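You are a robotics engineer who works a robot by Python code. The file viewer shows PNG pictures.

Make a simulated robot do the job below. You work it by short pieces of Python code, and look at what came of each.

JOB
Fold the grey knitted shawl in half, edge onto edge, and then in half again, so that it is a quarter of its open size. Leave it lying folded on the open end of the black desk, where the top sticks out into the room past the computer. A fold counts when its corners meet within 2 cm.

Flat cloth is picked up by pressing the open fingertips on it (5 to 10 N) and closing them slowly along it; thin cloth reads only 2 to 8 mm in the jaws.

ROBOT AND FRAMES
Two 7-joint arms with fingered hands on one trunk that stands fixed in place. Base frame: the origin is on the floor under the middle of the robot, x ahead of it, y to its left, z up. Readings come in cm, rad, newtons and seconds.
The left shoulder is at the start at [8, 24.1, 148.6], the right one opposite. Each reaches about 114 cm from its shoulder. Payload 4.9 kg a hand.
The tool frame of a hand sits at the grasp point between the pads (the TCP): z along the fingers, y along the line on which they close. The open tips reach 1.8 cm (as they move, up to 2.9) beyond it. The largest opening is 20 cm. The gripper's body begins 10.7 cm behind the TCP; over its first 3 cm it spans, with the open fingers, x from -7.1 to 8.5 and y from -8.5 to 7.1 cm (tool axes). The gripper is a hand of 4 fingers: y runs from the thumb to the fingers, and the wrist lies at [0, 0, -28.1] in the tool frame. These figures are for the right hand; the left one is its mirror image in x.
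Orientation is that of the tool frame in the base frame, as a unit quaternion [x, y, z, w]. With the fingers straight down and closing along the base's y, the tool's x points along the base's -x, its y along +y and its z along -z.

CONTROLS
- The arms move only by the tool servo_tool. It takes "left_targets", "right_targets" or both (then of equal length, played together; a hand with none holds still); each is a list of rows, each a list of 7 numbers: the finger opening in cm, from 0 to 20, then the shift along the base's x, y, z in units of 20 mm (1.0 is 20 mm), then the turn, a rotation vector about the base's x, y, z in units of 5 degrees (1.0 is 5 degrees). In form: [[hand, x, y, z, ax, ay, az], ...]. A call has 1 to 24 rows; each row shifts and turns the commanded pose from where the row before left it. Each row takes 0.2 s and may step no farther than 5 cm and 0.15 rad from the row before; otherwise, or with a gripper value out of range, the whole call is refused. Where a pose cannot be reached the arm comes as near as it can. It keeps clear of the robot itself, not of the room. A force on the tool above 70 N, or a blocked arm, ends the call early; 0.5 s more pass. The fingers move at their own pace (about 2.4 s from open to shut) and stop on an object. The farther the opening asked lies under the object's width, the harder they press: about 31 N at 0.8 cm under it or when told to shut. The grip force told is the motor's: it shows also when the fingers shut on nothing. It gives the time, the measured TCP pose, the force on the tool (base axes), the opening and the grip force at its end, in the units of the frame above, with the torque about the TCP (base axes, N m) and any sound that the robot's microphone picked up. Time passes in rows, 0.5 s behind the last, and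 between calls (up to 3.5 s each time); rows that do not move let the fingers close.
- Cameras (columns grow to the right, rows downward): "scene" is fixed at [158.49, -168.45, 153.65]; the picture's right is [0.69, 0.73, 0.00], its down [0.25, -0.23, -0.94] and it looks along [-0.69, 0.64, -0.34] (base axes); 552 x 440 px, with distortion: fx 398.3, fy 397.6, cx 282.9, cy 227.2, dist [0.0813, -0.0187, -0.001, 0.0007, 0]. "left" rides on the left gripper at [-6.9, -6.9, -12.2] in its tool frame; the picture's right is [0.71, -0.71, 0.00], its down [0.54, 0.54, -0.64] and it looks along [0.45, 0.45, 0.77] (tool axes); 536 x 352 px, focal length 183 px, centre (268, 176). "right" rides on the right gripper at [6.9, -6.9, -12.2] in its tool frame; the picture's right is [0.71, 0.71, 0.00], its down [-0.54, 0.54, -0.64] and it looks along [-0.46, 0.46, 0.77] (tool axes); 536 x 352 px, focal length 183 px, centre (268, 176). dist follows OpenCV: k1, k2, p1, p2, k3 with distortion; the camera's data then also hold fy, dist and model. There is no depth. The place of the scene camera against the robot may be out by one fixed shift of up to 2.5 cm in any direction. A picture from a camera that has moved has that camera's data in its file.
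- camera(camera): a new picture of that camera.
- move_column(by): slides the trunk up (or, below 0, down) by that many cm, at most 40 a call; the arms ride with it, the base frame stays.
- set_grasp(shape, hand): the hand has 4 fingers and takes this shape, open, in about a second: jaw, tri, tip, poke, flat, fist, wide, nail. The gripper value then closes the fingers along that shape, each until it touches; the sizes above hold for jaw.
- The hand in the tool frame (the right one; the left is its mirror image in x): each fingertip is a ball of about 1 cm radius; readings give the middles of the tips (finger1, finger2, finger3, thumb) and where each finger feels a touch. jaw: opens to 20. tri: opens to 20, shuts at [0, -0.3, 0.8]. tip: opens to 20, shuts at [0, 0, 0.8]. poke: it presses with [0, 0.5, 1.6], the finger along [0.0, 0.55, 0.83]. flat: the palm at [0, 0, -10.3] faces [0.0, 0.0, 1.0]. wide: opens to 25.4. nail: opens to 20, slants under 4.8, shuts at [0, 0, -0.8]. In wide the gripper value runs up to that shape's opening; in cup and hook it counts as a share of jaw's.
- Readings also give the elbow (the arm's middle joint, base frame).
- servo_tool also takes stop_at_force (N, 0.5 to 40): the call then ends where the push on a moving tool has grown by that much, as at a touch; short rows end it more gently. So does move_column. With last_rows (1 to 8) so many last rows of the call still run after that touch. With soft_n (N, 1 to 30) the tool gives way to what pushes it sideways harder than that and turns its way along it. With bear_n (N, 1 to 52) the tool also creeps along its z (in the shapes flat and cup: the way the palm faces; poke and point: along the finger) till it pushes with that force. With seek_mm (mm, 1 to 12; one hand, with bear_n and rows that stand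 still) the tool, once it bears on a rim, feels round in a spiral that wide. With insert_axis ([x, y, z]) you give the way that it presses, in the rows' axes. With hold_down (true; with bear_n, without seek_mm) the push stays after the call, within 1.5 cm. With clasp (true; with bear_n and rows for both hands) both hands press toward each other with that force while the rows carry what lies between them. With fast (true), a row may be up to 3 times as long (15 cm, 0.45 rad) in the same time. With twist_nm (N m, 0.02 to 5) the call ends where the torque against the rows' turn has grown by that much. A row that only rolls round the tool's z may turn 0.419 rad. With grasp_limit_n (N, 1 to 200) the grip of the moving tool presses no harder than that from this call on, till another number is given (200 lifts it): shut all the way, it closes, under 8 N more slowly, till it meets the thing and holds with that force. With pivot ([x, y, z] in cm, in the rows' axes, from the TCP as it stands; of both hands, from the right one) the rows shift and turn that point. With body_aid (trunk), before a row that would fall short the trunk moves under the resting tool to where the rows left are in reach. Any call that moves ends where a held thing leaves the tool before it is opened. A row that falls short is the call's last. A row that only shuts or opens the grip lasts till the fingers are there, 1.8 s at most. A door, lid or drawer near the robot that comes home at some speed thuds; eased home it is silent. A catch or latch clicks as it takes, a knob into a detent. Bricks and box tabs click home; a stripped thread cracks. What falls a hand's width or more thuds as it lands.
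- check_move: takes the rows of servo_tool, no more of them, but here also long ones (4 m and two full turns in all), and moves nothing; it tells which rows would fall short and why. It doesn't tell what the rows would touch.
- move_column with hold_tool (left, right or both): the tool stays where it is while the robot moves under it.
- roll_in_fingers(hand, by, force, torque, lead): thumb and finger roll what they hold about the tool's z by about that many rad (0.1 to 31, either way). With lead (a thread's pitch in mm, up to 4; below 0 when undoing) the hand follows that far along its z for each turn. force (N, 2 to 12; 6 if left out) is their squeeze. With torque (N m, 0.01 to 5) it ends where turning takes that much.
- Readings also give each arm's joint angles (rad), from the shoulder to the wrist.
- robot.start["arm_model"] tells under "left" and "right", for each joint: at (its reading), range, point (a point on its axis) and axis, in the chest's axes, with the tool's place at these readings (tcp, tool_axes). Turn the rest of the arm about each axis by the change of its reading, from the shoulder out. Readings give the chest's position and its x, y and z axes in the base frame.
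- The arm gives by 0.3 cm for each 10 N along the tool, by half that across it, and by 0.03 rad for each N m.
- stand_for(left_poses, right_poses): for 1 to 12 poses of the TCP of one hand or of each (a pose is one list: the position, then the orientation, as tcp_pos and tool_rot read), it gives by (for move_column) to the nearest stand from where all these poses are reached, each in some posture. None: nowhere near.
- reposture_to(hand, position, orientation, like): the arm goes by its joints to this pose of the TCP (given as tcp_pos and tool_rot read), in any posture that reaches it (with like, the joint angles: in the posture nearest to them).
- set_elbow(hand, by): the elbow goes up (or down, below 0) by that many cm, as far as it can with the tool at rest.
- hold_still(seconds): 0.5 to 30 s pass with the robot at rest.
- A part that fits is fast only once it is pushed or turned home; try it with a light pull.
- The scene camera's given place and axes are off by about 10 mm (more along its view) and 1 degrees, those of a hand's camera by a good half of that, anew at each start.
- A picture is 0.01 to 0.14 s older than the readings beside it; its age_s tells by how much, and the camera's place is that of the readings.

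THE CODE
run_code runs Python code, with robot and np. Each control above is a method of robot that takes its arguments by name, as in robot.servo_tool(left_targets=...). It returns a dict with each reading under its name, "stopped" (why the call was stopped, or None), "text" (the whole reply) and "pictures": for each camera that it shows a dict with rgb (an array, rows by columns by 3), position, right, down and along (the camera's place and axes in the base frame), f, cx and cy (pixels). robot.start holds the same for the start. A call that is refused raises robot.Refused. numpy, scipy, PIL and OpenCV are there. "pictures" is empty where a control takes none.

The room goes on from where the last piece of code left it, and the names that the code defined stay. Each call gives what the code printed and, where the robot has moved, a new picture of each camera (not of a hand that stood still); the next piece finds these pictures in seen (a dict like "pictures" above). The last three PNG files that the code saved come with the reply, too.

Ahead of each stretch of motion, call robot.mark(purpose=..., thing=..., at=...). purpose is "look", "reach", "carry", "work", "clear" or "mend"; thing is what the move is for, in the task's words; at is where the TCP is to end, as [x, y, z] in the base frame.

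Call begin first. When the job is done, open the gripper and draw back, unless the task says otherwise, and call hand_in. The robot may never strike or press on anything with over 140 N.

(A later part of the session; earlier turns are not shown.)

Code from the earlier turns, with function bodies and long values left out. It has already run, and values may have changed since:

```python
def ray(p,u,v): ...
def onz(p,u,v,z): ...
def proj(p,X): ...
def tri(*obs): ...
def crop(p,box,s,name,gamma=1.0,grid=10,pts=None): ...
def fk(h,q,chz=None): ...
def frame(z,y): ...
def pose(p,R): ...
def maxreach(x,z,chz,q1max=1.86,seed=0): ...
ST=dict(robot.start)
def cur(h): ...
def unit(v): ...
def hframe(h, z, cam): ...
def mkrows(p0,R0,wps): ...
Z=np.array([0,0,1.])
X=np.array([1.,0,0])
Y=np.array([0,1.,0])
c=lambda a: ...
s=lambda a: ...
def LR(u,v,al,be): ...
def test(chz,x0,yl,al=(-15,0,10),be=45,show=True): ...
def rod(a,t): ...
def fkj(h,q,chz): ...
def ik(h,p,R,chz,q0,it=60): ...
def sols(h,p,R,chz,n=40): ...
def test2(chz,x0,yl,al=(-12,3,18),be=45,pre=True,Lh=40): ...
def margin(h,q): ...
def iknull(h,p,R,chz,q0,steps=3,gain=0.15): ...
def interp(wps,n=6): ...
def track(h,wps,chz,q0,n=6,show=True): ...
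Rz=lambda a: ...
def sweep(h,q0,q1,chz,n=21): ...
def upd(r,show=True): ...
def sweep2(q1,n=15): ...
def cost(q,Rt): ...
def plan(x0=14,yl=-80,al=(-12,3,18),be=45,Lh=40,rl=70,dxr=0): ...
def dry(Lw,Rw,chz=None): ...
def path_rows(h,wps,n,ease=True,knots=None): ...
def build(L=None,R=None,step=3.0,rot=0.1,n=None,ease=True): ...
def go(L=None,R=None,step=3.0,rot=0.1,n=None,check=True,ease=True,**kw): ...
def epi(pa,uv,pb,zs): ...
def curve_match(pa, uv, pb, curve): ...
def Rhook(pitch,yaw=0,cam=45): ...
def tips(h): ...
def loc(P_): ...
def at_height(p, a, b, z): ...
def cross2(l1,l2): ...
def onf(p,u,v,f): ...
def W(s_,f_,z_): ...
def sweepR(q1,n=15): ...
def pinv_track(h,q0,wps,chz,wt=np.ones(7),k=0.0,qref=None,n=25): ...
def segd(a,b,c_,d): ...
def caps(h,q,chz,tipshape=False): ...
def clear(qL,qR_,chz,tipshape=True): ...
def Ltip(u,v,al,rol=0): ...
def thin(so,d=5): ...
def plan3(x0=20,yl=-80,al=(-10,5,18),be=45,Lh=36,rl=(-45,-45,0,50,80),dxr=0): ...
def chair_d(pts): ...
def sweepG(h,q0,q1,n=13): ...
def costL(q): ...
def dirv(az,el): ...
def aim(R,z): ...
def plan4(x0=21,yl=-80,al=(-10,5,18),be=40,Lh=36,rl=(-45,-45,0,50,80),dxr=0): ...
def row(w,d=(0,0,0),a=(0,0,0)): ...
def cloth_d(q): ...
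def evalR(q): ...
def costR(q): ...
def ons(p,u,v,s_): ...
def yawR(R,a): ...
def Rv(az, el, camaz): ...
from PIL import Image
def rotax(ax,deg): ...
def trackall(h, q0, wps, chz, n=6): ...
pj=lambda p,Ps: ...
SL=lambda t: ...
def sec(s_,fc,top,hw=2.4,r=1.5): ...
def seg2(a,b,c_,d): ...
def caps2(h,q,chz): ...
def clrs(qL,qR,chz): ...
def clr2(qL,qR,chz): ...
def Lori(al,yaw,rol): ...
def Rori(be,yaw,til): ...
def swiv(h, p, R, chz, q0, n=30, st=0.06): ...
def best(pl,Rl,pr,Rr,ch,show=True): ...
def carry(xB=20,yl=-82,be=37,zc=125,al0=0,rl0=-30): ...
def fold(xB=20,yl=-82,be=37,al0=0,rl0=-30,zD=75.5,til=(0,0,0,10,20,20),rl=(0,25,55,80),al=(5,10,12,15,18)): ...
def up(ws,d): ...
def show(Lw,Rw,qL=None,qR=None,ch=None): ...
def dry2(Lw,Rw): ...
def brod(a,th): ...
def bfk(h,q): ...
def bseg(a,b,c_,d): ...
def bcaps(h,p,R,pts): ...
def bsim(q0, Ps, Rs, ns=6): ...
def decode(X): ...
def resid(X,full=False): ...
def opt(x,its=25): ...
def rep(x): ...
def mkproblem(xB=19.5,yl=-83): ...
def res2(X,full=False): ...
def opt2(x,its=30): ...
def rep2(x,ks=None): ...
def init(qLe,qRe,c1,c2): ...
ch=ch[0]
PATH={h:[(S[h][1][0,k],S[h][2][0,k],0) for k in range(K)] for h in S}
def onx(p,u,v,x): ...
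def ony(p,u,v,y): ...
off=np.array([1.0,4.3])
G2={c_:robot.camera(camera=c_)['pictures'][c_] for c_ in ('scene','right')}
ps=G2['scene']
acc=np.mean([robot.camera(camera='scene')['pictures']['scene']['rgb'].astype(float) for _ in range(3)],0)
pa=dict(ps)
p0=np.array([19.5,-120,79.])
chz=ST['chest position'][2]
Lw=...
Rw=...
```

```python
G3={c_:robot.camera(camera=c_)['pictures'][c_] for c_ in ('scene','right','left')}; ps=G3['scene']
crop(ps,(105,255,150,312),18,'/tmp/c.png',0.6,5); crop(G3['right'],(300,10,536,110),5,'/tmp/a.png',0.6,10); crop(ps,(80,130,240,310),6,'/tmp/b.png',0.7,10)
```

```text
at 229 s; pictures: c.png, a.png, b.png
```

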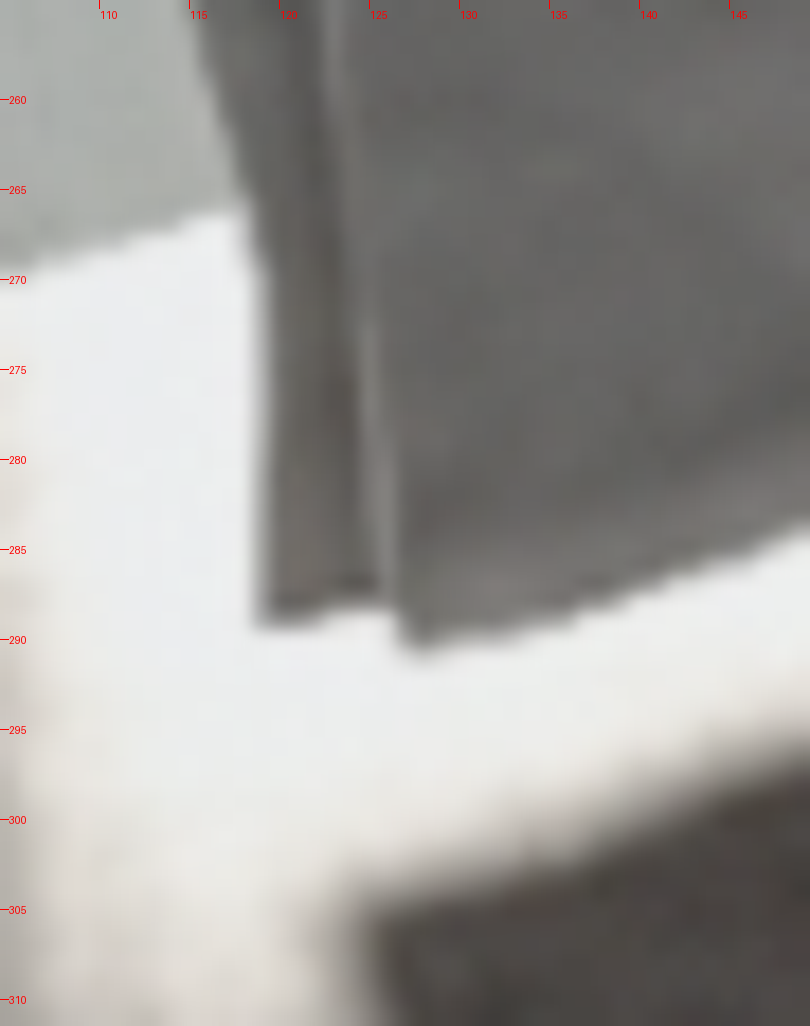

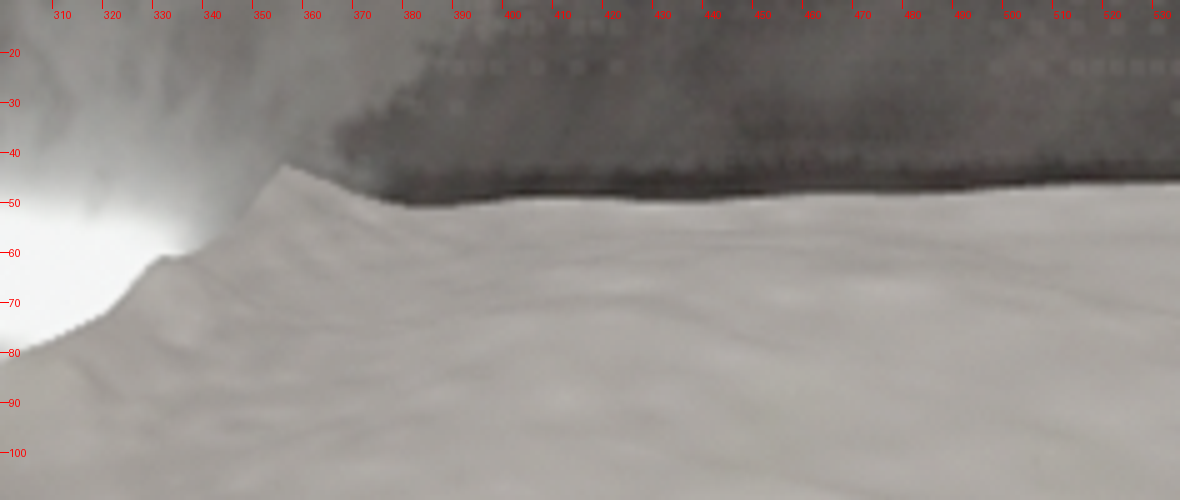

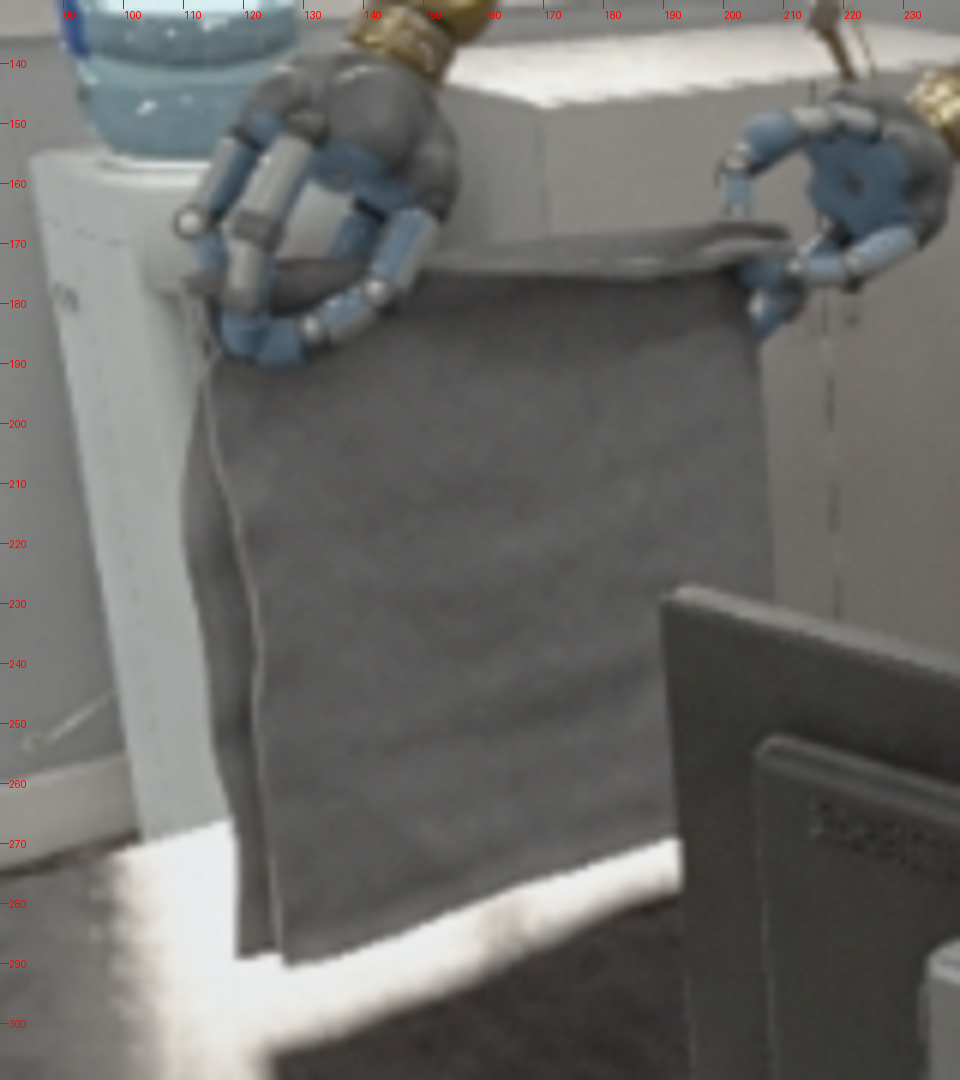

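```python
pL,RL=cur('left'); pR,RR=cur('right'); qL0=np.array(ST['left_joint angles']); qR0=np.array(ST['right_joint angles'])
print('Q',onz(G3['left'],293,251,77.5).round(1),'edge',onz(G3['left'],270,264,75.5).round(1),onz(G3['left'],330,268,75.5).round(1),'B2',tri((G3['right'],356.7,42.3),(ps,118.5+off[0],289.4+off[1])))
Lw=[((20.4,-82.4,117.4),Lori(23,8,-10),0),((20.4,-82.4,116.6),Lori(22,8,20),0),((23.3,-82.4,115.2),Lori(17,9,38),0),((27.3,-82.4,112.6),Lori(13,11,52),0),((31.3,-82.4,109),Lori(10,12,62),0)]
Rw=[((20.2,-114.7,116.4),Rori(37,0,13),0),((20.2,-114.7,115.3),Rori(37,0,13),0),((23.3,-114.7,113.9),Rori(37,0,11),0),((27.3,-114.7,111.3),Rori(37,0,6),0),((31.3,-114.7,107.7),Rori(37,0,0),0)]
Lw=[(np.array(p),R,w) for p,R,w in Lw]; Rw=[(np.array(p),R,w) for p,R,w in Rw]
robot.mark(purpose='work',thing='grey knitted shawl',at=[31.3,-114.7,107.7])
r=go(L=Lw,R=Rw,n=23)
```

```text
Q [ 20.5 -81.9  77.5] edge [ 26.9 -78.5  75.5] [ 10.9 -78.6  75.5] B2 (array([  19.68, -121.15,   79.1 ]), [0.4061400316208986, 0.40614003162091183])
t 235.1 stopped None chest [0.22, -0.8, 132.26]
  left [31.14, -82.23, 109.16] F [0.1, 0.0, -1.3] w 1.86 g 31.2 q [-1.349, 0.972, -0.016, 0.798, 0.002, -0.372, 0.497] elb [16.55, -14.15, 110.63]
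  right [31.35, -114.72, 107.93] F [-0.6, 1.3, -1.2] w 2.4 g 31.2 q [1.686, 1.92, -2.241, 1.155, 1.555, -0.791, -1.196] elb [6.11, -67.14, 144.98]
   left joints allow a turn about the tool's z of : [6.109, -2.967]
   right joints allow a turn about the tool's z of : [4.189, -1.745]
at 235 s; pictures: scene, right, left
```

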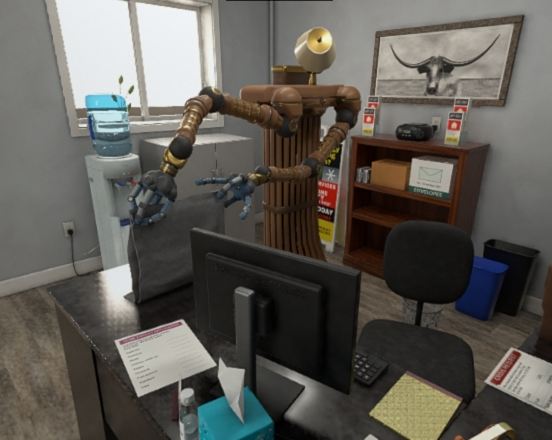

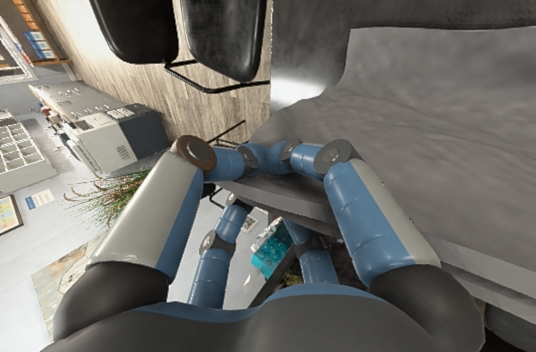

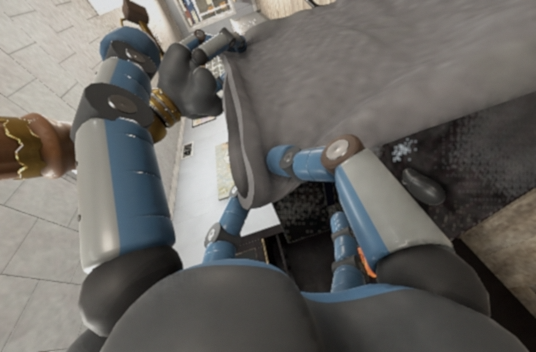

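```python
G4={c_:robot.camera(camera=c_)['pictures'][c_] for c_ in ('scene','right','left')}; ps=G4['scene']
crop(ps,(110,275,165,320),18,'/tmp/c.png',0.6,5); crop(G4['right'],(280,0,536,130),4,'/tmp/a.png',0.6,10); crop(ps,(90,150,250,330),6,'/tmp/b.png',0.7,10)
```

```text
at 238 s; pictures: c.png, a.png, b.png
```

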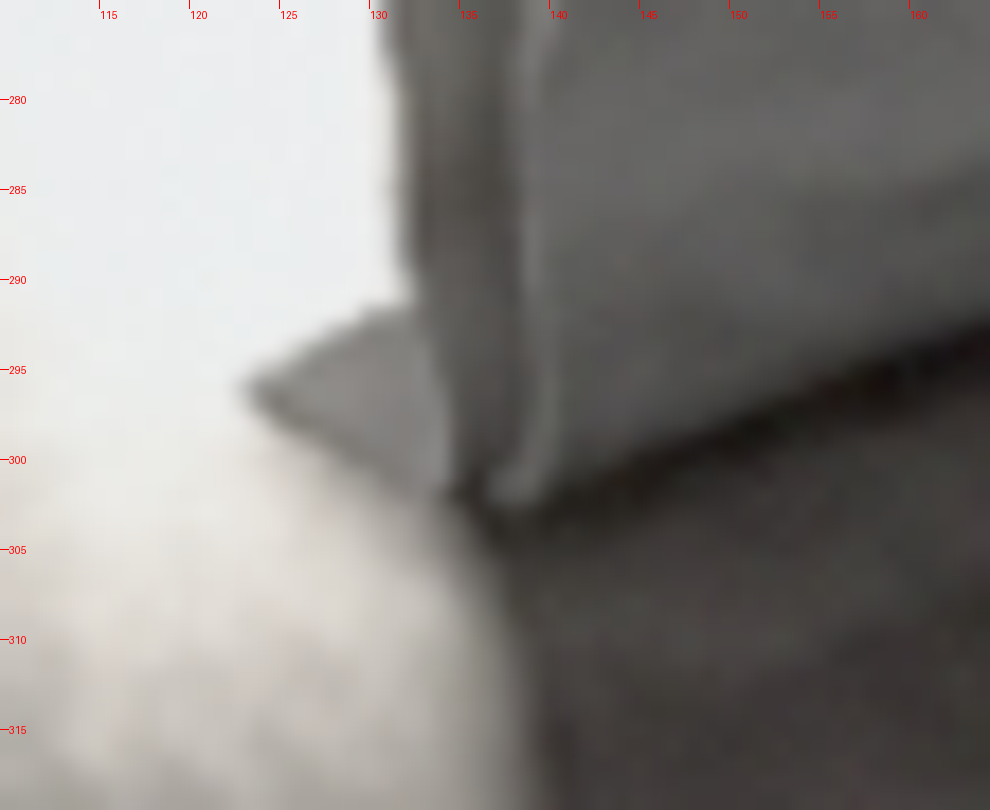

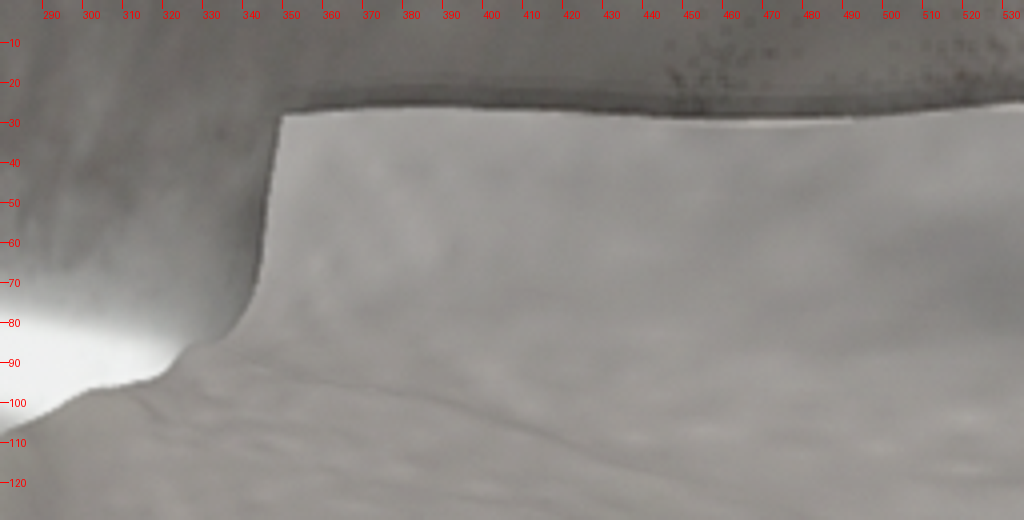

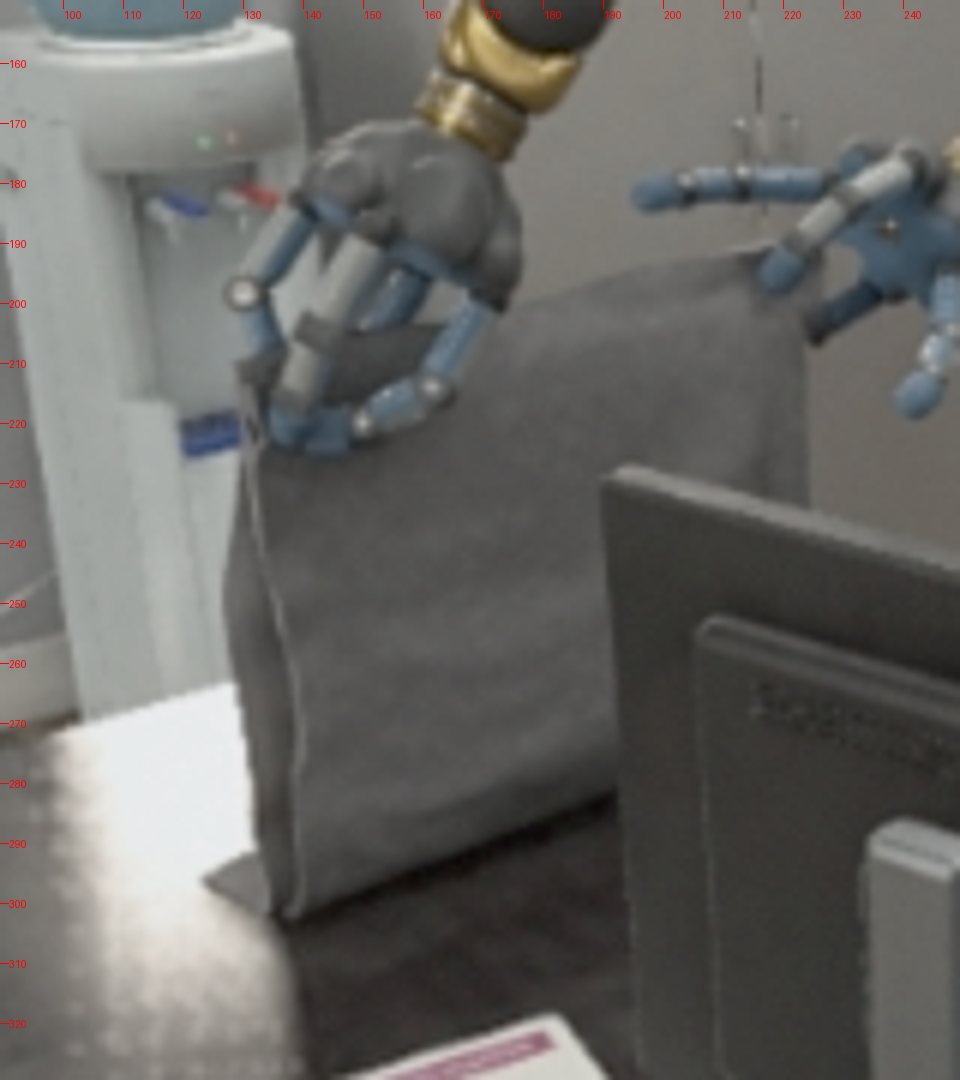

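```python
print('B2',tri((G4['right'],349.6,28.3),(ps,122.8+off[0],295.8+off[1])))
for z in (76.4,77.3):
    print(z,[onz(G4['right'],u,v,z).round(1) for u,v in ((349.6,28.3),(385,26),(460,29),(500,28.5),(535,25),(344,68))])
print([onz(ps,u+off[0],v+off[1],75.8).round(1) for u,v in ((137.5,302.7),(160,294),(190,281.5),(134,302))])
print('far edge',onz(G4['right'],271,10,75.5).round(1),onz(G4['right'],270.5,100,75.5).round(1))
acc=np.mean([robot.camera(camera='right')['pictures']['right']['rgb'].astype(float) for _ in range(3)],0); pa=dict(G4['right']); pa['rgb']=np.clip((acc-30)*2,0,255).astype(np.uint8)
crop(pa,(330,10,536,60),6,'/tmp/a.png',1.0,10); crop(pa,(320,15,380,100),11,'/tmp/b.png',1.0,10)
acc=np.mean([robot.camera(camera='scene')['pictures']['scene']['rgb'].astype(float) for _ in range(4)],0); pb=dict(ps); pb['rgb']=np.clip(acc*1.8,0,255).astype(np.uint8)
crop(pb,(118,280,150,312),30,'/tmp/c.png',0.8,2)
```

```text
B2 (array([  21.67, -120.78,   77.02]), [0.29578544966333414, 0.2957854496633384])
76.4 [array([  21.8, -120.7,   76.4]), array([  21.5, -115.2,   76.4]), array([  21.7, -105.7,   76.4]), array([  21.6, -101.8,   76.4]), array([ 21.3, -99. ,  76.4]), array([  27.8, -120. ,   76.4])]
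77.3 [array([  21.8, -120.4,   77.3]), array([  21.5, -115. ,   77.3]), array([  21.7, -105.7,   77.3]), array([  21.6, -101.9,   77.3]), array([ 21.3, -99.1,  77.3]), array([  27.7, -119.8,   77.3])]
[array([  27.8, -118.5,   75.8]), array([  27.7, -109.6,   75.8]), array([ 26.8, -96.1,  75.8]), array([  26.5, -119.2,   75.8])]
far edge [  18.9 -138.5   75.5] [  37.4 -138.3   75.5]
at 238 s; pictures: a.png, b.png, c.png
```

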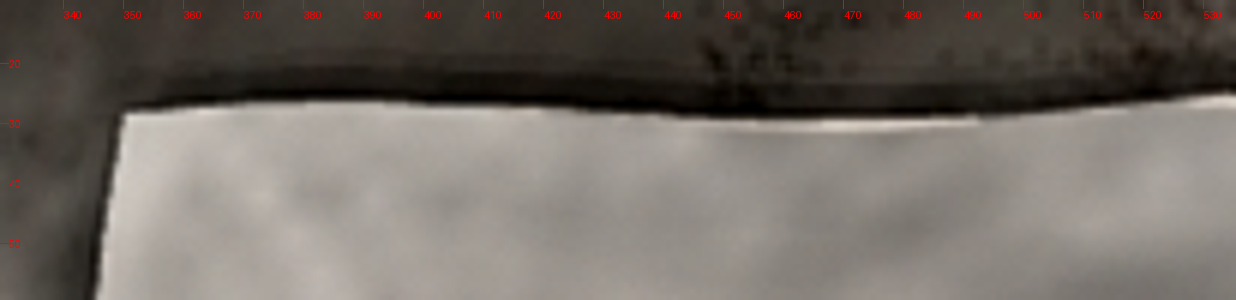

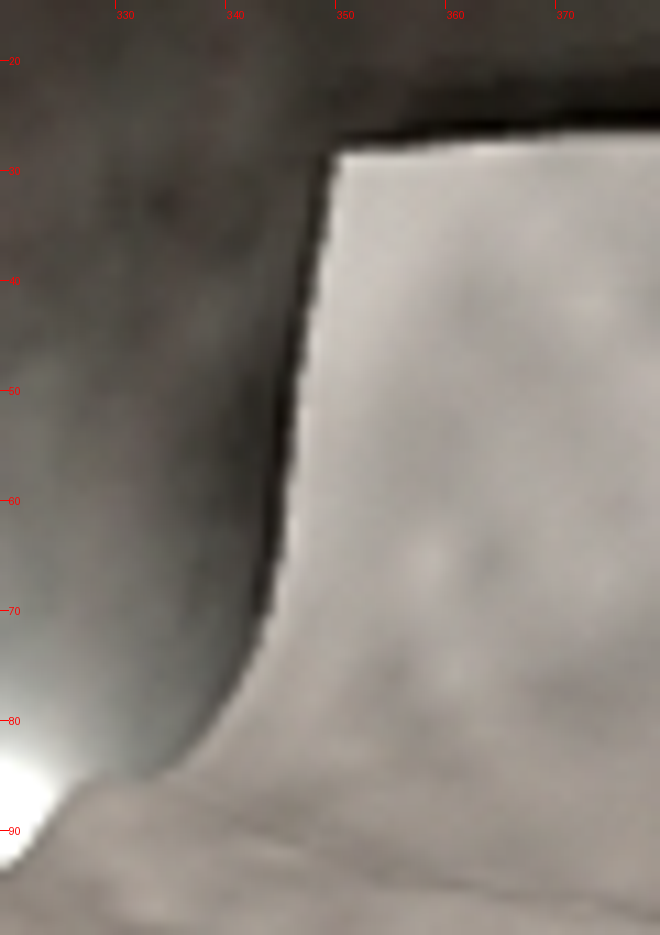

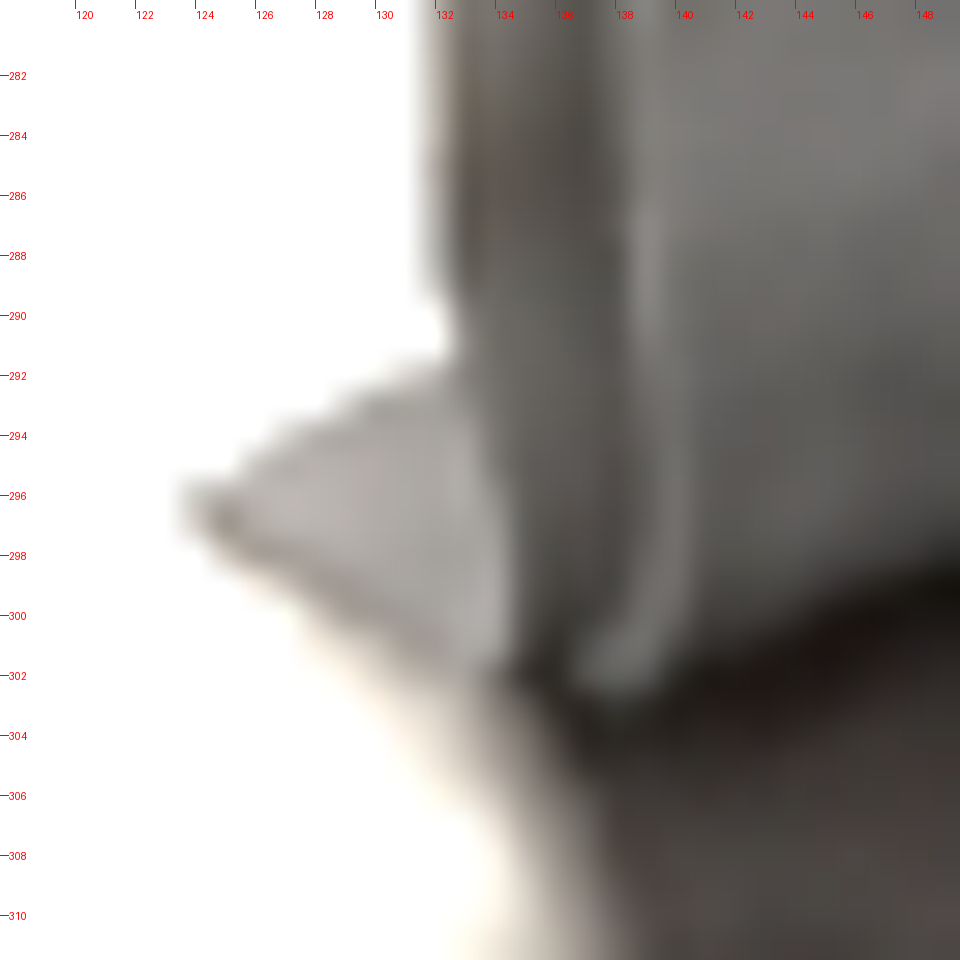

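```python
Rb=np.array([(349.6,28.3),(347.5,42),(345.5,58),(344,69),(341,77),(337,83),(332,85),(326,86),(321,92),(312,95.5),(303,96.5),(291,102),(280,107)])
Sb=np.array([(122.8,295.8),(128,298.3),(132,300.3),(133.5,299.5),(133.5,296),(132.3,291.5),(131.6,287),(131.5,280),(130.6,275),(129.5,266),(127.5,255),(126.7,247),(128,238),(129.7,229)])+off
for uv in Rb:
    X_,e,q=curve_match(G4['right'],uv,ps,Sb); print(uv,X_.round(1),round(e,2),(q-off).round(1))
for uv in [(136.8,301.6),(138.7,301.2),(139.7,297),(139.2,289),(138.8,283),(139.3,275),(138.5,265),(135,250),(131.5,235)]:
    print('front',uv,[ony(ps,uv[0]+off[0],uv[1]+off[1],y).round(1) for y in (-118.4,-119,-119.6)])
print('hanging back edge',[onz(G3['right'],u,v,78.8).round(1) for u,v in ((356.7,42.3),(382,51),(410,49),(440,50),(500,47))])
print('hanging front edge',[onz(G3['scene'],u+off[0],v+off[1],78.5).round(1) for u,v in ((127,290.7),(135,289.3),(150,284),(165,277),(190,269.5))])
```

```text
[349.6  28.3] [  21.7 -117.2   87.2] 0.0 [129.8 268.5]
[347.5  42. ] [  23.3 -117.8   84.9] 0.01 [130.8 275.9]
[345.5  58. ] [  25.7 -119.    80.3] 0.01 [132.1 290.3]
[344.  69.] [  27.8 -119.7   77.6] 0.03 [133.5 299.5]
[341.  77.] [  29.  -119.9   78.2] 0.24 [133.5 299.5]
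[337.  83.] [  29.9 -120.2   78.8] 0.26 [133.5 299.5]
[332.  85.] [  30.4 -120.7   79.2] 0.0 [133.4 299.6]
[326.  86.] [  29.9 -120.5   82.8] 0.0 [132.  289.9]
[321.  92.] [  30.8 -120.9   83.8] 0.01 [131.9 288.6]
[312.   95.5] [  30.3 -120.5   88.4] 0.0 [130.8 275.9]
[303.   96.5] [  29.6 -120.2   92.3] 0.01 [129.3 265. ]
[291. 102.] [  29.6 -120.3   95.4] 0.0 [127.9 257. ]
[280. 107.] [  29.5 -120.2   98.3] 0.01 [126.9 249.2]
front (136.8, 301.6) [array([  27.2, -118.4,   76. ]), array([  28.8, -119. ,   76.9]), array([  30.3, -119.6,   77.8])]
front (138.7, 301.2) [array([  29. , -118.4,   76.9]), array([  30.5, -119. ,   77.8]), array([  32.1, -119.6,   78.7])]
front (139.7, 297) [array([  30.4, -118.4,   79.2]), array([  31.9, -119. ,   80.1]), array([  33.5, -119.6,   81. ])]
front (139.2, 289) [array([  30.9, -118.4,   82.7]), array([  32.4, -119. ,   83.5]), array([  33.9, -119.6,   84.4])]
front (138.8, 283) [array([  31.2, -118.4,   85.2]), array([  32.7, -119. ,   86.1]), array([  34.3, -119.6,   86.9])]
front (139.3, 275) [array([  32.6, -118.4,   88.9]), array([  34.1, -119. ,   89.7]), array([  35.6, -119.6,   90.4])]
front (138.5, 265) [array([  33. , -118.4,   92.9]), array([  34.5, -119. ,   93.6]), array([  36. , -119.6,   94.4])]
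front (135, 250) [array([  31.7, -118.4,   98.1]), array([  33.2, -119. ,   98.8]), array([  34.8, -119.6,   99.5])]
front (131.5, 235) [array([  30.5, -118.4,  103.3]), array([  32. , -119. ,  103.9]), array([  33.6, -119.6,  104.5])]
hanging back edge [array([  19.9, -120.9,   78.8]), array([  21.1, -115.7,   78.8]), array([  20.5, -111.2,   78.8]), array([  20.4, -106.8,   78.8]), array([ 19.6, -99.8,  78.8])]
hanging front edge [array([  21.4, -119.2,   78.5]), array([  22.5, -116.7,   78.5]), array([  22.5, -110.7,   78.5]), array([  21.1, -103.8,   78.5]), array([ 22.1, -93. ,  78.5])]
at 238 s; pictures: none, as the robot has not moved
```

```python
pL,RL=cur('left'); pR,RR=cur('right'); qL0=np.array(ST['left_joint angles']); qR0=np.array(ST['right_joint angles']); chz=ST['chest position'][2]
A3=lambda *v:np.array(v,float)
Lw=[(pL,RL,0),(A3(37.5,-82.4,102.3),Lori(9,16,66),0),(A3(43.6,-82.2,95.4),Lori(7,19,70),0),(A3(39.5,-83.3,94),Lori(8,17,110),0),(A3(34.8,-84.4,90),Lori(9,15,150),0),(A3(34.8,-84.4,88),Lori(9,15,150),0),(A3(34.8,-82.9,88),Lori(9,15,150),0),(A3(31,-83.2,88),Lori(14,12,115),0),(A3(26,-83.6,82.3),Lori(20,10,90),0)]
Rw=[(pR,RR,0),(A3(37.7,-114.6,101),Rori(37,0,0),0),(A3(43.8,-114.4,94),Rori(37,0,0),0),(A3(40,-115.3,92.7),Rori(37,0,3),0),(A3(35.5,-116.3,89),Rori(37,0,6),0),(A3(35.5,-116.3,87.5),Rori(37,0,6),0),(A3(35.5,-114.9,87.5),Rori(37,0,6),0),(A3(32,-115.2,86),Rori(37,0,10),0),(A3(26.5,-115.7,80.5),Rori(37,0,15),0)]
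for c2 in (104,107,110):
    print('chest',c2,dry2(up(Lw,chz-c2),up(Rw,chz-c2))[:400])
A,B=show(up(Lw,chz-107),up(Rw,chz-107))
print((Lori(9,15,150)@[-11.53,0,.64]).round(1))
```

```text
chest 104 every row is in reach
chest 107 every row is in reach
chest 110 every row is in reach
[-1.35  1.24 -0.01  0.87  0.   -0.72  0.5 ] [ 17. -19. 122.] 0.0 | [ 1.66  2.1  -2.05  0.91  1.82 -1.09 -1.56] [  8. -64. 153.] 0.0 (1.9, 'fore', 'sho')
[-1.29  1.19 -0.03  0.78 -0.02 -0.56  0.46] [ 20. -17. 120.] 0.0 | [ 1.56  2.02 -2.11  0.9   1.75 -1.03 -1.45] [ 12. -65. 150.] 0.0 (5.7, 'fore', 'sho')
[-1.24  1.19 -0.04  0.6  -0.03 -0.34  0.42] [ 22. -17. 119.] 0.0 | [ 1.44  1.92 -2.16  0.82  1.7  -1.   -1.37] [ 17. -66. 145.] 0.0 (8.2, 'up', 'sho')
[-1.18  1.19 -0.37  0.6  -0.01 -0.35  0.01] [ 23. -16. 119.] 0.0 | [ 1.54  1.93 -2.15  0.92  1.7  -0.92 -1.35] [ 13. -67. 146.] 0.0 (8.9, 'up', 'sho')
[-1.16  1.21 -0.69  0.56 -0.05 -0.31 -0.35] [ 23. -16. 119.] 0.0 | [ 1.65  1.9  -2.15  1.    1.69 -0.82 -1.33] [  8. -67. 145.] 0.0 (8.6, 'up', 'sho')
[-1.18  1.2  -0.66  0.52 -0.11 -0.27 -0.32] [ 22. -17. 119.] 0.0 | [ 1.64  1.89 -2.16  1.    1.67 -0.8  -1.31] [  8. -67. 144.] 0.0 (8.4, 'up', 'sho')
[-1.12  1.13 -0.69  0.68 -0.08 -0.35 -0.35] [ 24. -15. 116.] 0.0 | [ 1.66  1.92 -2.17  1.08  1.65 -0.79 -1.25] [  7. -67. 145.] 0.0 (11.5, 'fore', 'sho')
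[-1.2   1.11 -0.48  0.72  0.1  -0.47 -0.09] [ 21. -15. 116.] 0.0 | [ 1.76  1.91 -2.15  1.14  1.65 -0.7  -1.24] [  4. -67. 145.] 0.0 (9.8, 'fore', 'sho')
[-1.31  1.09 -0.32  0.65  0.08 -0.5   0.22] [ 17. -16. 115.] 0.0 | [ 1.86  1.85 -2.17  1.19  1.64 -0.55 -1.25] [ -1. -67. 142.] 0.0 (8.1, 'fore', 'sho')
[ -5.8  -0.6 -10. ]
at 238 s; pictures: scene
```

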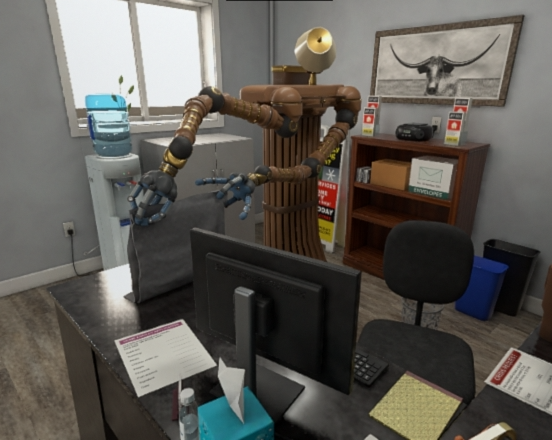

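```python
robot.mark(purpose='work',thing='grey knitted shawl',at=[43.8,-114.4,94])
r=robot.move_column(by=-23,hold_tool='both'); upd(r)
```

```text
t 241.7 stopped None chest [0.26, -0.58, 109.41]
  left [31.3, -82.29, 109.34] F [-0.2, -1.7, -0.4] w 1.86 g 30.7 q [-1.346, 1.194, -0.021, 0.923, 0.009, -0.719, 0.497] elb [17.38, -18.02, 97.03]
  right [31.3, -114.72, 107.98] F [-0.5, 0.4, -1.2] w 2.4 g 31.1 q [1.693, 2.11, -2.058, 0.986, 1.799, -1.052, -1.51] elb [6.6, -63.85, 130.76]
at 242 s; pictures: scene
```

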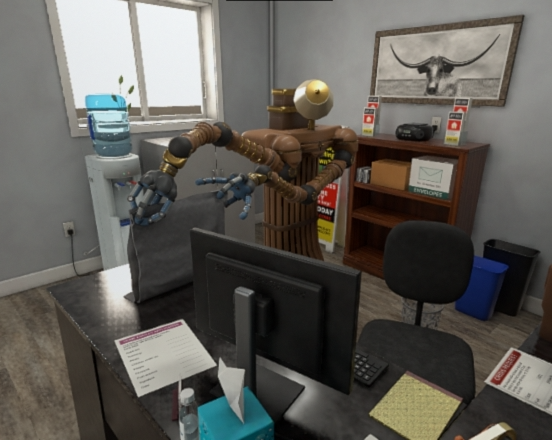

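```python
Lw=[(A3(37.6,-82.4,102.3),Lori(9,16,66),0),(A3(43.8,-82.3,95.6),Lori(7,19,72),0)]
Rw=[(A3(37.7,-114.7,100.9),Rori(37,0,0),0),(A3(43.9,-114.5,94.1),Rori(37,0,0),0)]
Lw2=[(A3(39.2,-83.3,94.2),Lori(8,17,110),0),(A3(33.8,-84.4,90.6),Lori(9,15,150),0)]
Rw2=[(A3(39.6,-115.5,92.7),Rori(37,0,0),0),(A3(34.3,-116.5,89.5),Rori(37,0,0),0)]
print(dry2(Lw+Lw2,Rw+Rw2))
r=go(L=Lw,R=Rw,n=12)
ps=robot.camera(camera='scene')['pictures']['scene']; crop(ps,(90,190,270,350),6,'/tmp/b.png',0.7,10)
if r and not r['stopped']:
    r=go(L=Lw2,R=Rw2,n=15)
    G5={c_:robot.camera(camera=c_)['pictures'][c_] for c_ in ('scene','right','left')}
    crop(G5['scene'],(90,190,270,350),6,'/tmp/c.png',0.7,10)
```

```text
every row is in reach
t 248.9 stopped None chest [0.2, -0.64, 109.55]
  left [43.82, -82.22, 95.46] F [-0.2, -0.8, -0.8] w 1.86 g 31.2 q [-1.227, 1.152, -0.068, 0.62, -0.005, -0.316, 0.384] elb [21.99, -15.77, 95.1]
  right [43.86, -114.43, 94.15] F [0.3, 0.9, -0.3] w 2.4 g 31.0 q [1.475, 1.888, -2.093, 0.866, 1.606, -1.014, -1.326] elb [15.52, -66.72, 121.5]
   left joints allow a turn about the tool's z of : [5.934, -1.745]
   right joints allow a turn about the tool's z of : [4.363, -1.571]
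t 253.7 stopped None chest [0.15, -0.66, 109.56]
  left [33.82, -84.53, 90.58] F [0.5, -2.0, -0.3] w 1.86 g 30.9 q [-1.161, 1.161, -0.672, 0.625, -0.126, -0.333, -0.302] elb [22.67, -15.89, 94.55]
  right [34.25, -116.57, 89.45] F [0.7, 2.0, 0.1] w 2.4 g 31.2 q [1.641, 1.876, -2.119, 1.0, 1.576, -0.899, -1.323] elb [8.45, -67.43, 120.88]
   left joints allow a turn about the tool's z of : [4.363, -3.316]
   right joints allow a turn about the tool's z of : [4.363, -1.571]
at 254 s; pictures: scene, right, left, b.png, c.png
```

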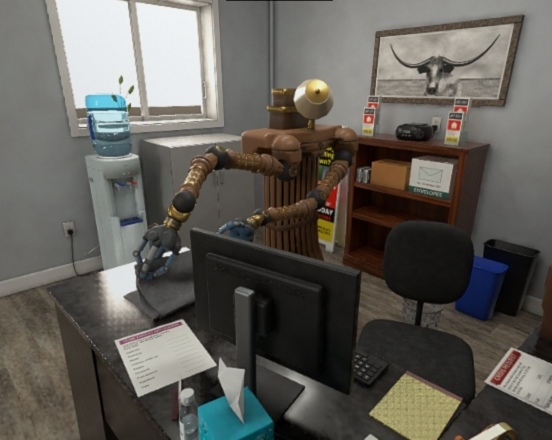

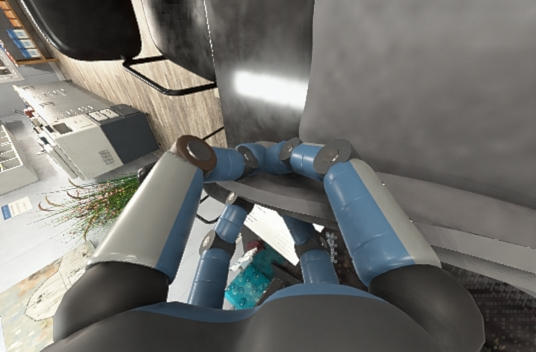

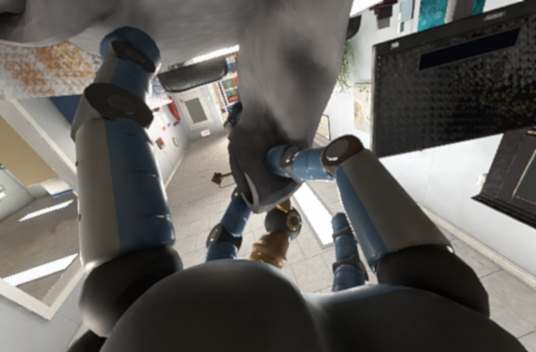

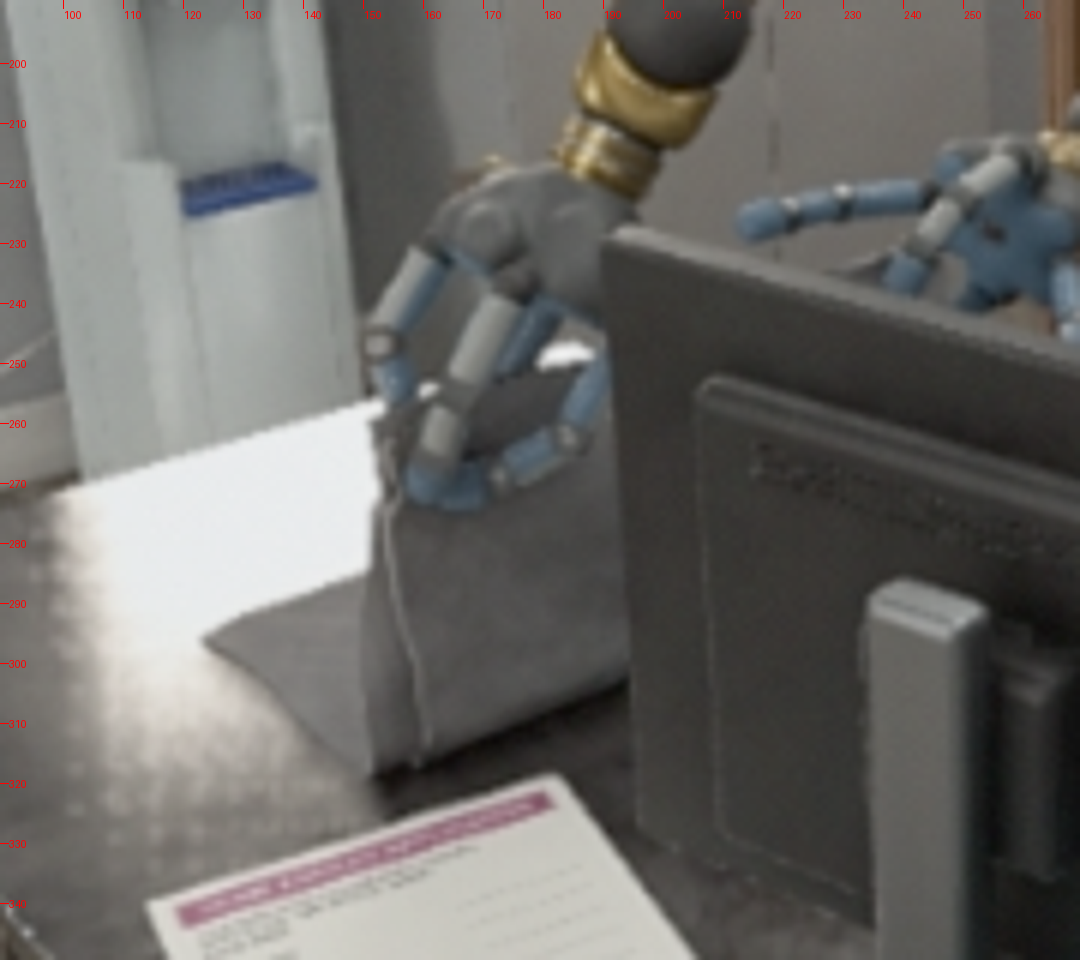

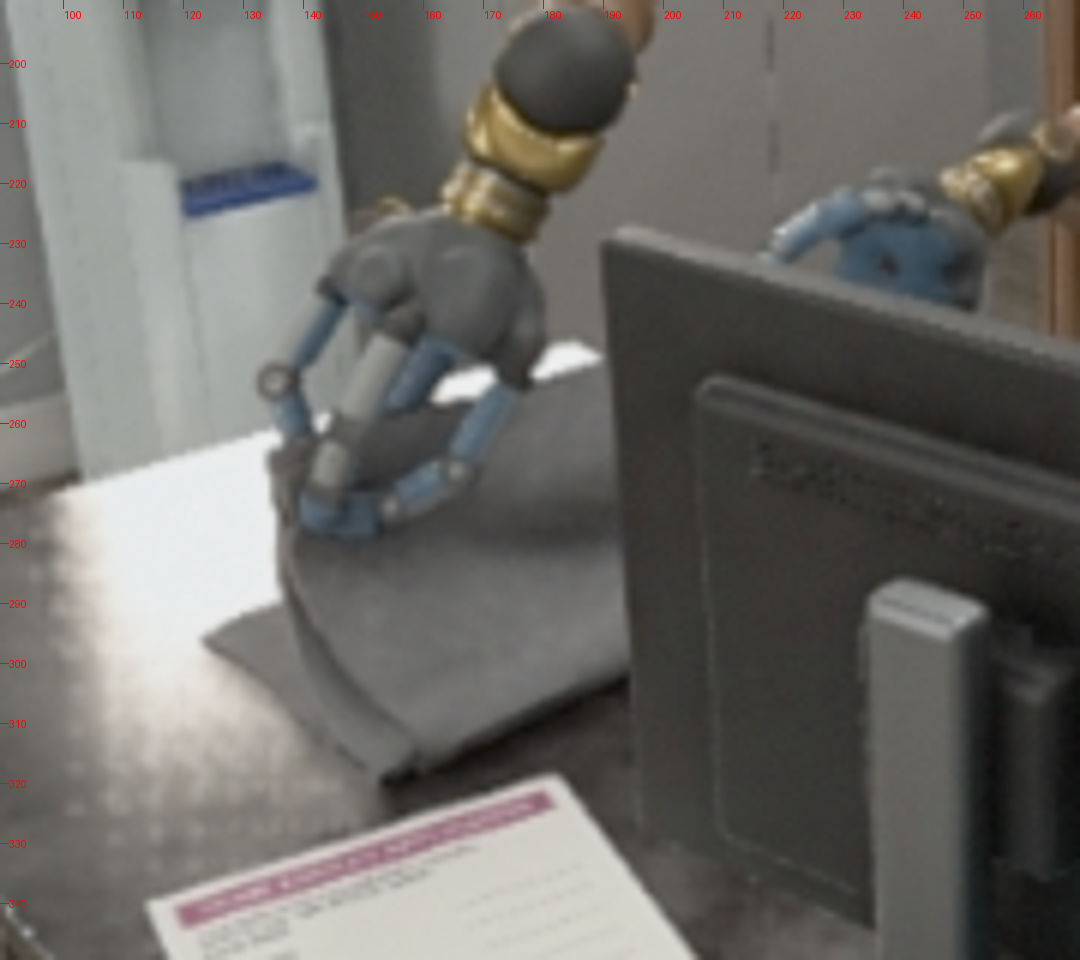

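```python
im=Image.fromarray(((G5['left']['rgb']/255.)**0.6*255).astype(np.uint8)).crop((0,0,400,180)).rotate(180).resize((1200,540),Image.BICUBIC); im.save('/tmp/a.png')
print(tips('left').round(1),G5['left']['position'])
crop(G5['scene'],(115,280,185,330),14,'/tmp/c.png',0.6,5)
pts=[A3(x_,y_,z_) for x_,y_,z_ in [(21.7,-82,77.3),(28,-85,77.3),(28,-81.2,77),(35,-81,77),(21.7,-100,77.3),(21.7,-120.7,76.5),(28,-78.6,75.5)]]
print(pj(G5['left'],pts).round(0)); crop(G5['left'],(0,0,300,130),4,'/tmp/b.png',0.6,20,pj(G5['left'],pts))
print([onz(G5['right'],u,v,76.8).round(1) for u,v in ((314,2),(312,50),(309,90),(304,115))],[onz(G5['right'],u,v,75.5).round(1) for u,v in ((207,2),(222,130))])
```

```text
[[ 28.  -85.   80.6]
 [ 32.8 -85.4  91.2]
 [ 40.  -85.1 100.4]
 [ 34.4 -84.4  90.2]] [ 32.85 -70.6   83.08]
[[-144.   -5.]
 [  91.  -14.]
 [  10.  -79.]
 [ 217. -134.]
 [ 117.   56.]
 [ 163.   63.]
 [-244. -345.]]
[array([  23. , -120.4,   76.8]), array([  26.9, -120. ,   76.8]), array([  31. , -119.7,   76.8]), array([  34.2, -120. ,   76.8])] [array([  22.2, -138. ,   75.5]), array([  42.6, -139.6,   75.5])]
at 254 s; pictures: a.png, c.png, b.png
```

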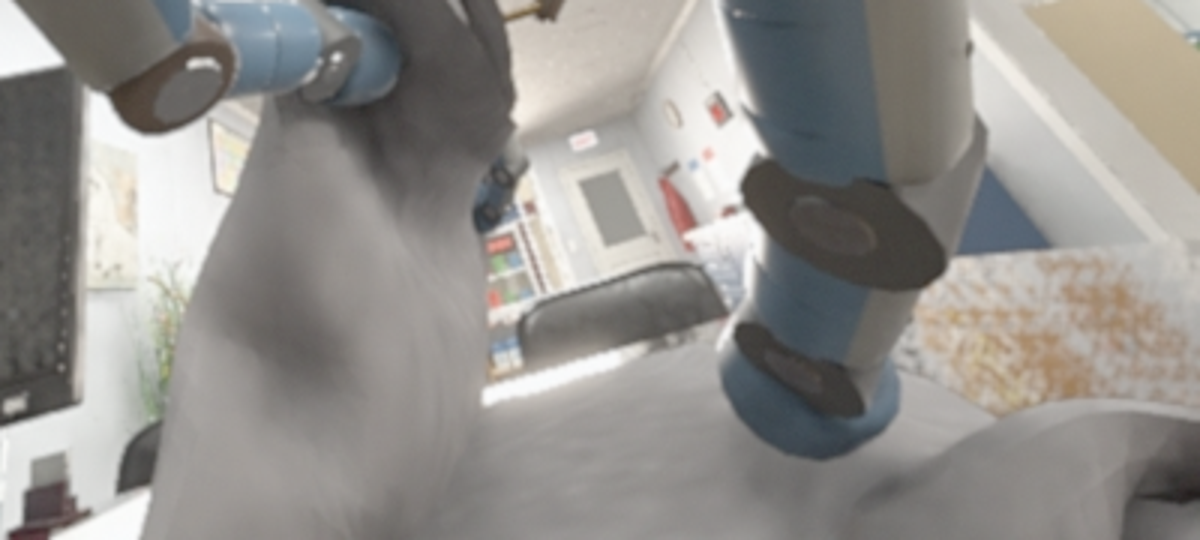

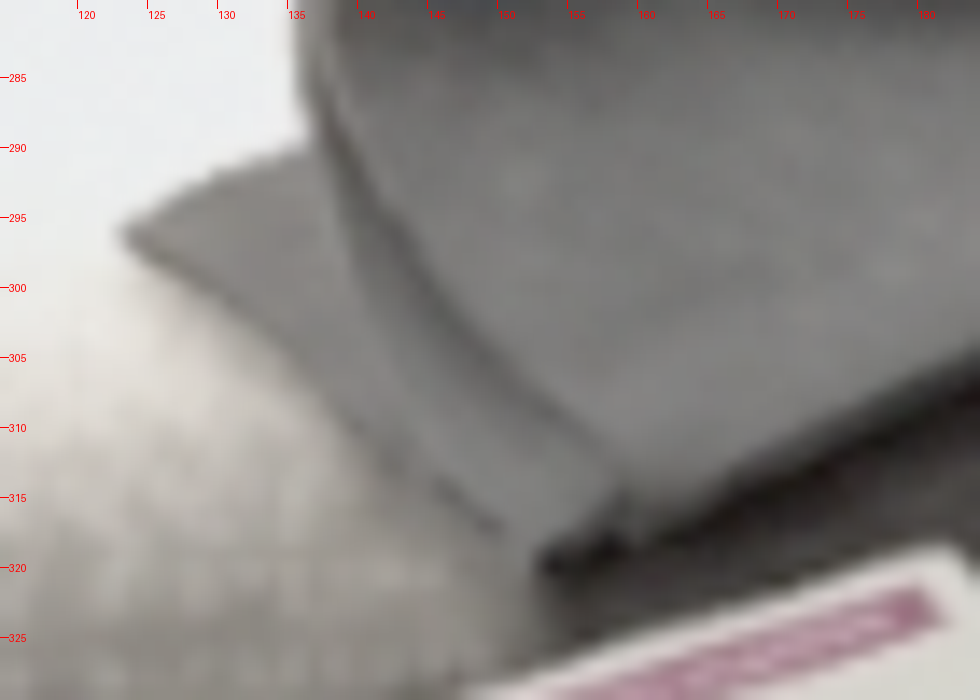

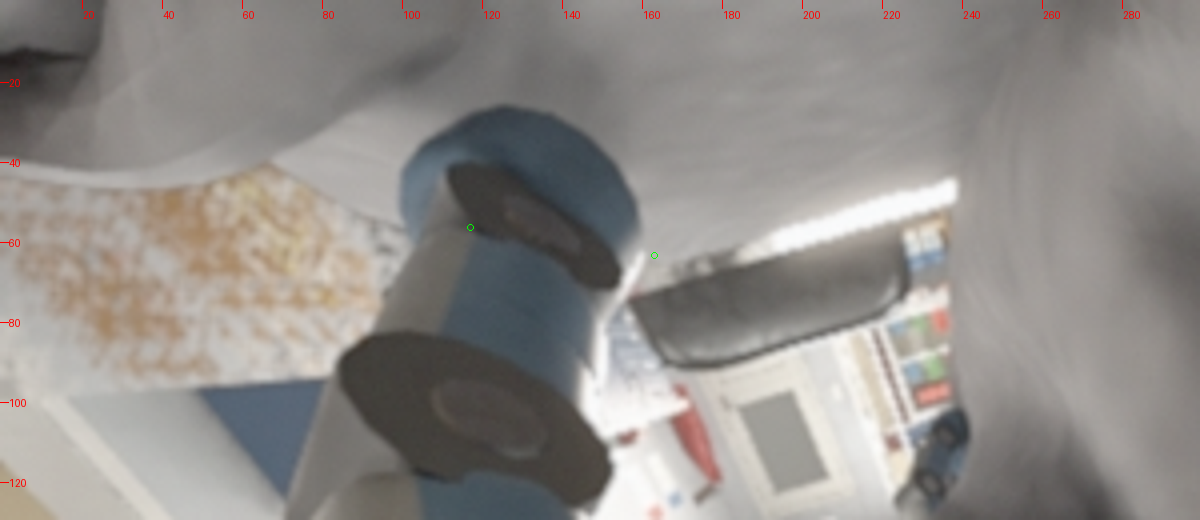

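```python
robot.mark(purpose='work',thing='upper layer of the grey knitted shawl',at=[33.8,-82.7,87.7])
r=robot.servo_tool(left_targets=[row(0,(0,0,-0.5))]*3+[row(0,(0,0,-0.3))]*9,stop_at_force=2.5); upd(r); print(tips('left').round(1),r.get('left_wrist_torque'))
```

```text
t 256.3 stopped stopped in row 10 (left hand): the force on the tool changed by as much as was asked; the commanded pose now lies on the row's line, as far along as the tool got chest [0.15, -0.65, 109.56]
  left [33.52, -84.49, 87.6] F [-0.3, -0.9, 1.6] w 1.86 g 30.8 q [-1.192, 1.15, -0.628, 0.548, -0.22, -0.269, -0.246] elb [21.33, -16.06, 94.62]
  right [34.26, -116.58, 89.43] F [0.1, 1.1, -0.7] w 2.4 g 31.1 q [1.641, 1.876, -2.119, 1.0, 1.576, -0.899, -1.323] elb [8.45, -67.43, 120.88]
   left joints allow a turn about the tool's z of : [3.84, -3.491]
   stopped in row 10 (left hand) : the force on the tool changed by as much as was asked; the commanded pose now lies on the row's line, as far along as the tool got
[[ 27.7 -85.1  77.9]
 [ 32.5 -85.3  88.2]
 [ 39.7 -85.1  97.4]
 [ 34.1 -84.4  87.2]] [0.01, 0.06, 0.03]
at 256 s; pictures: scene, left
```

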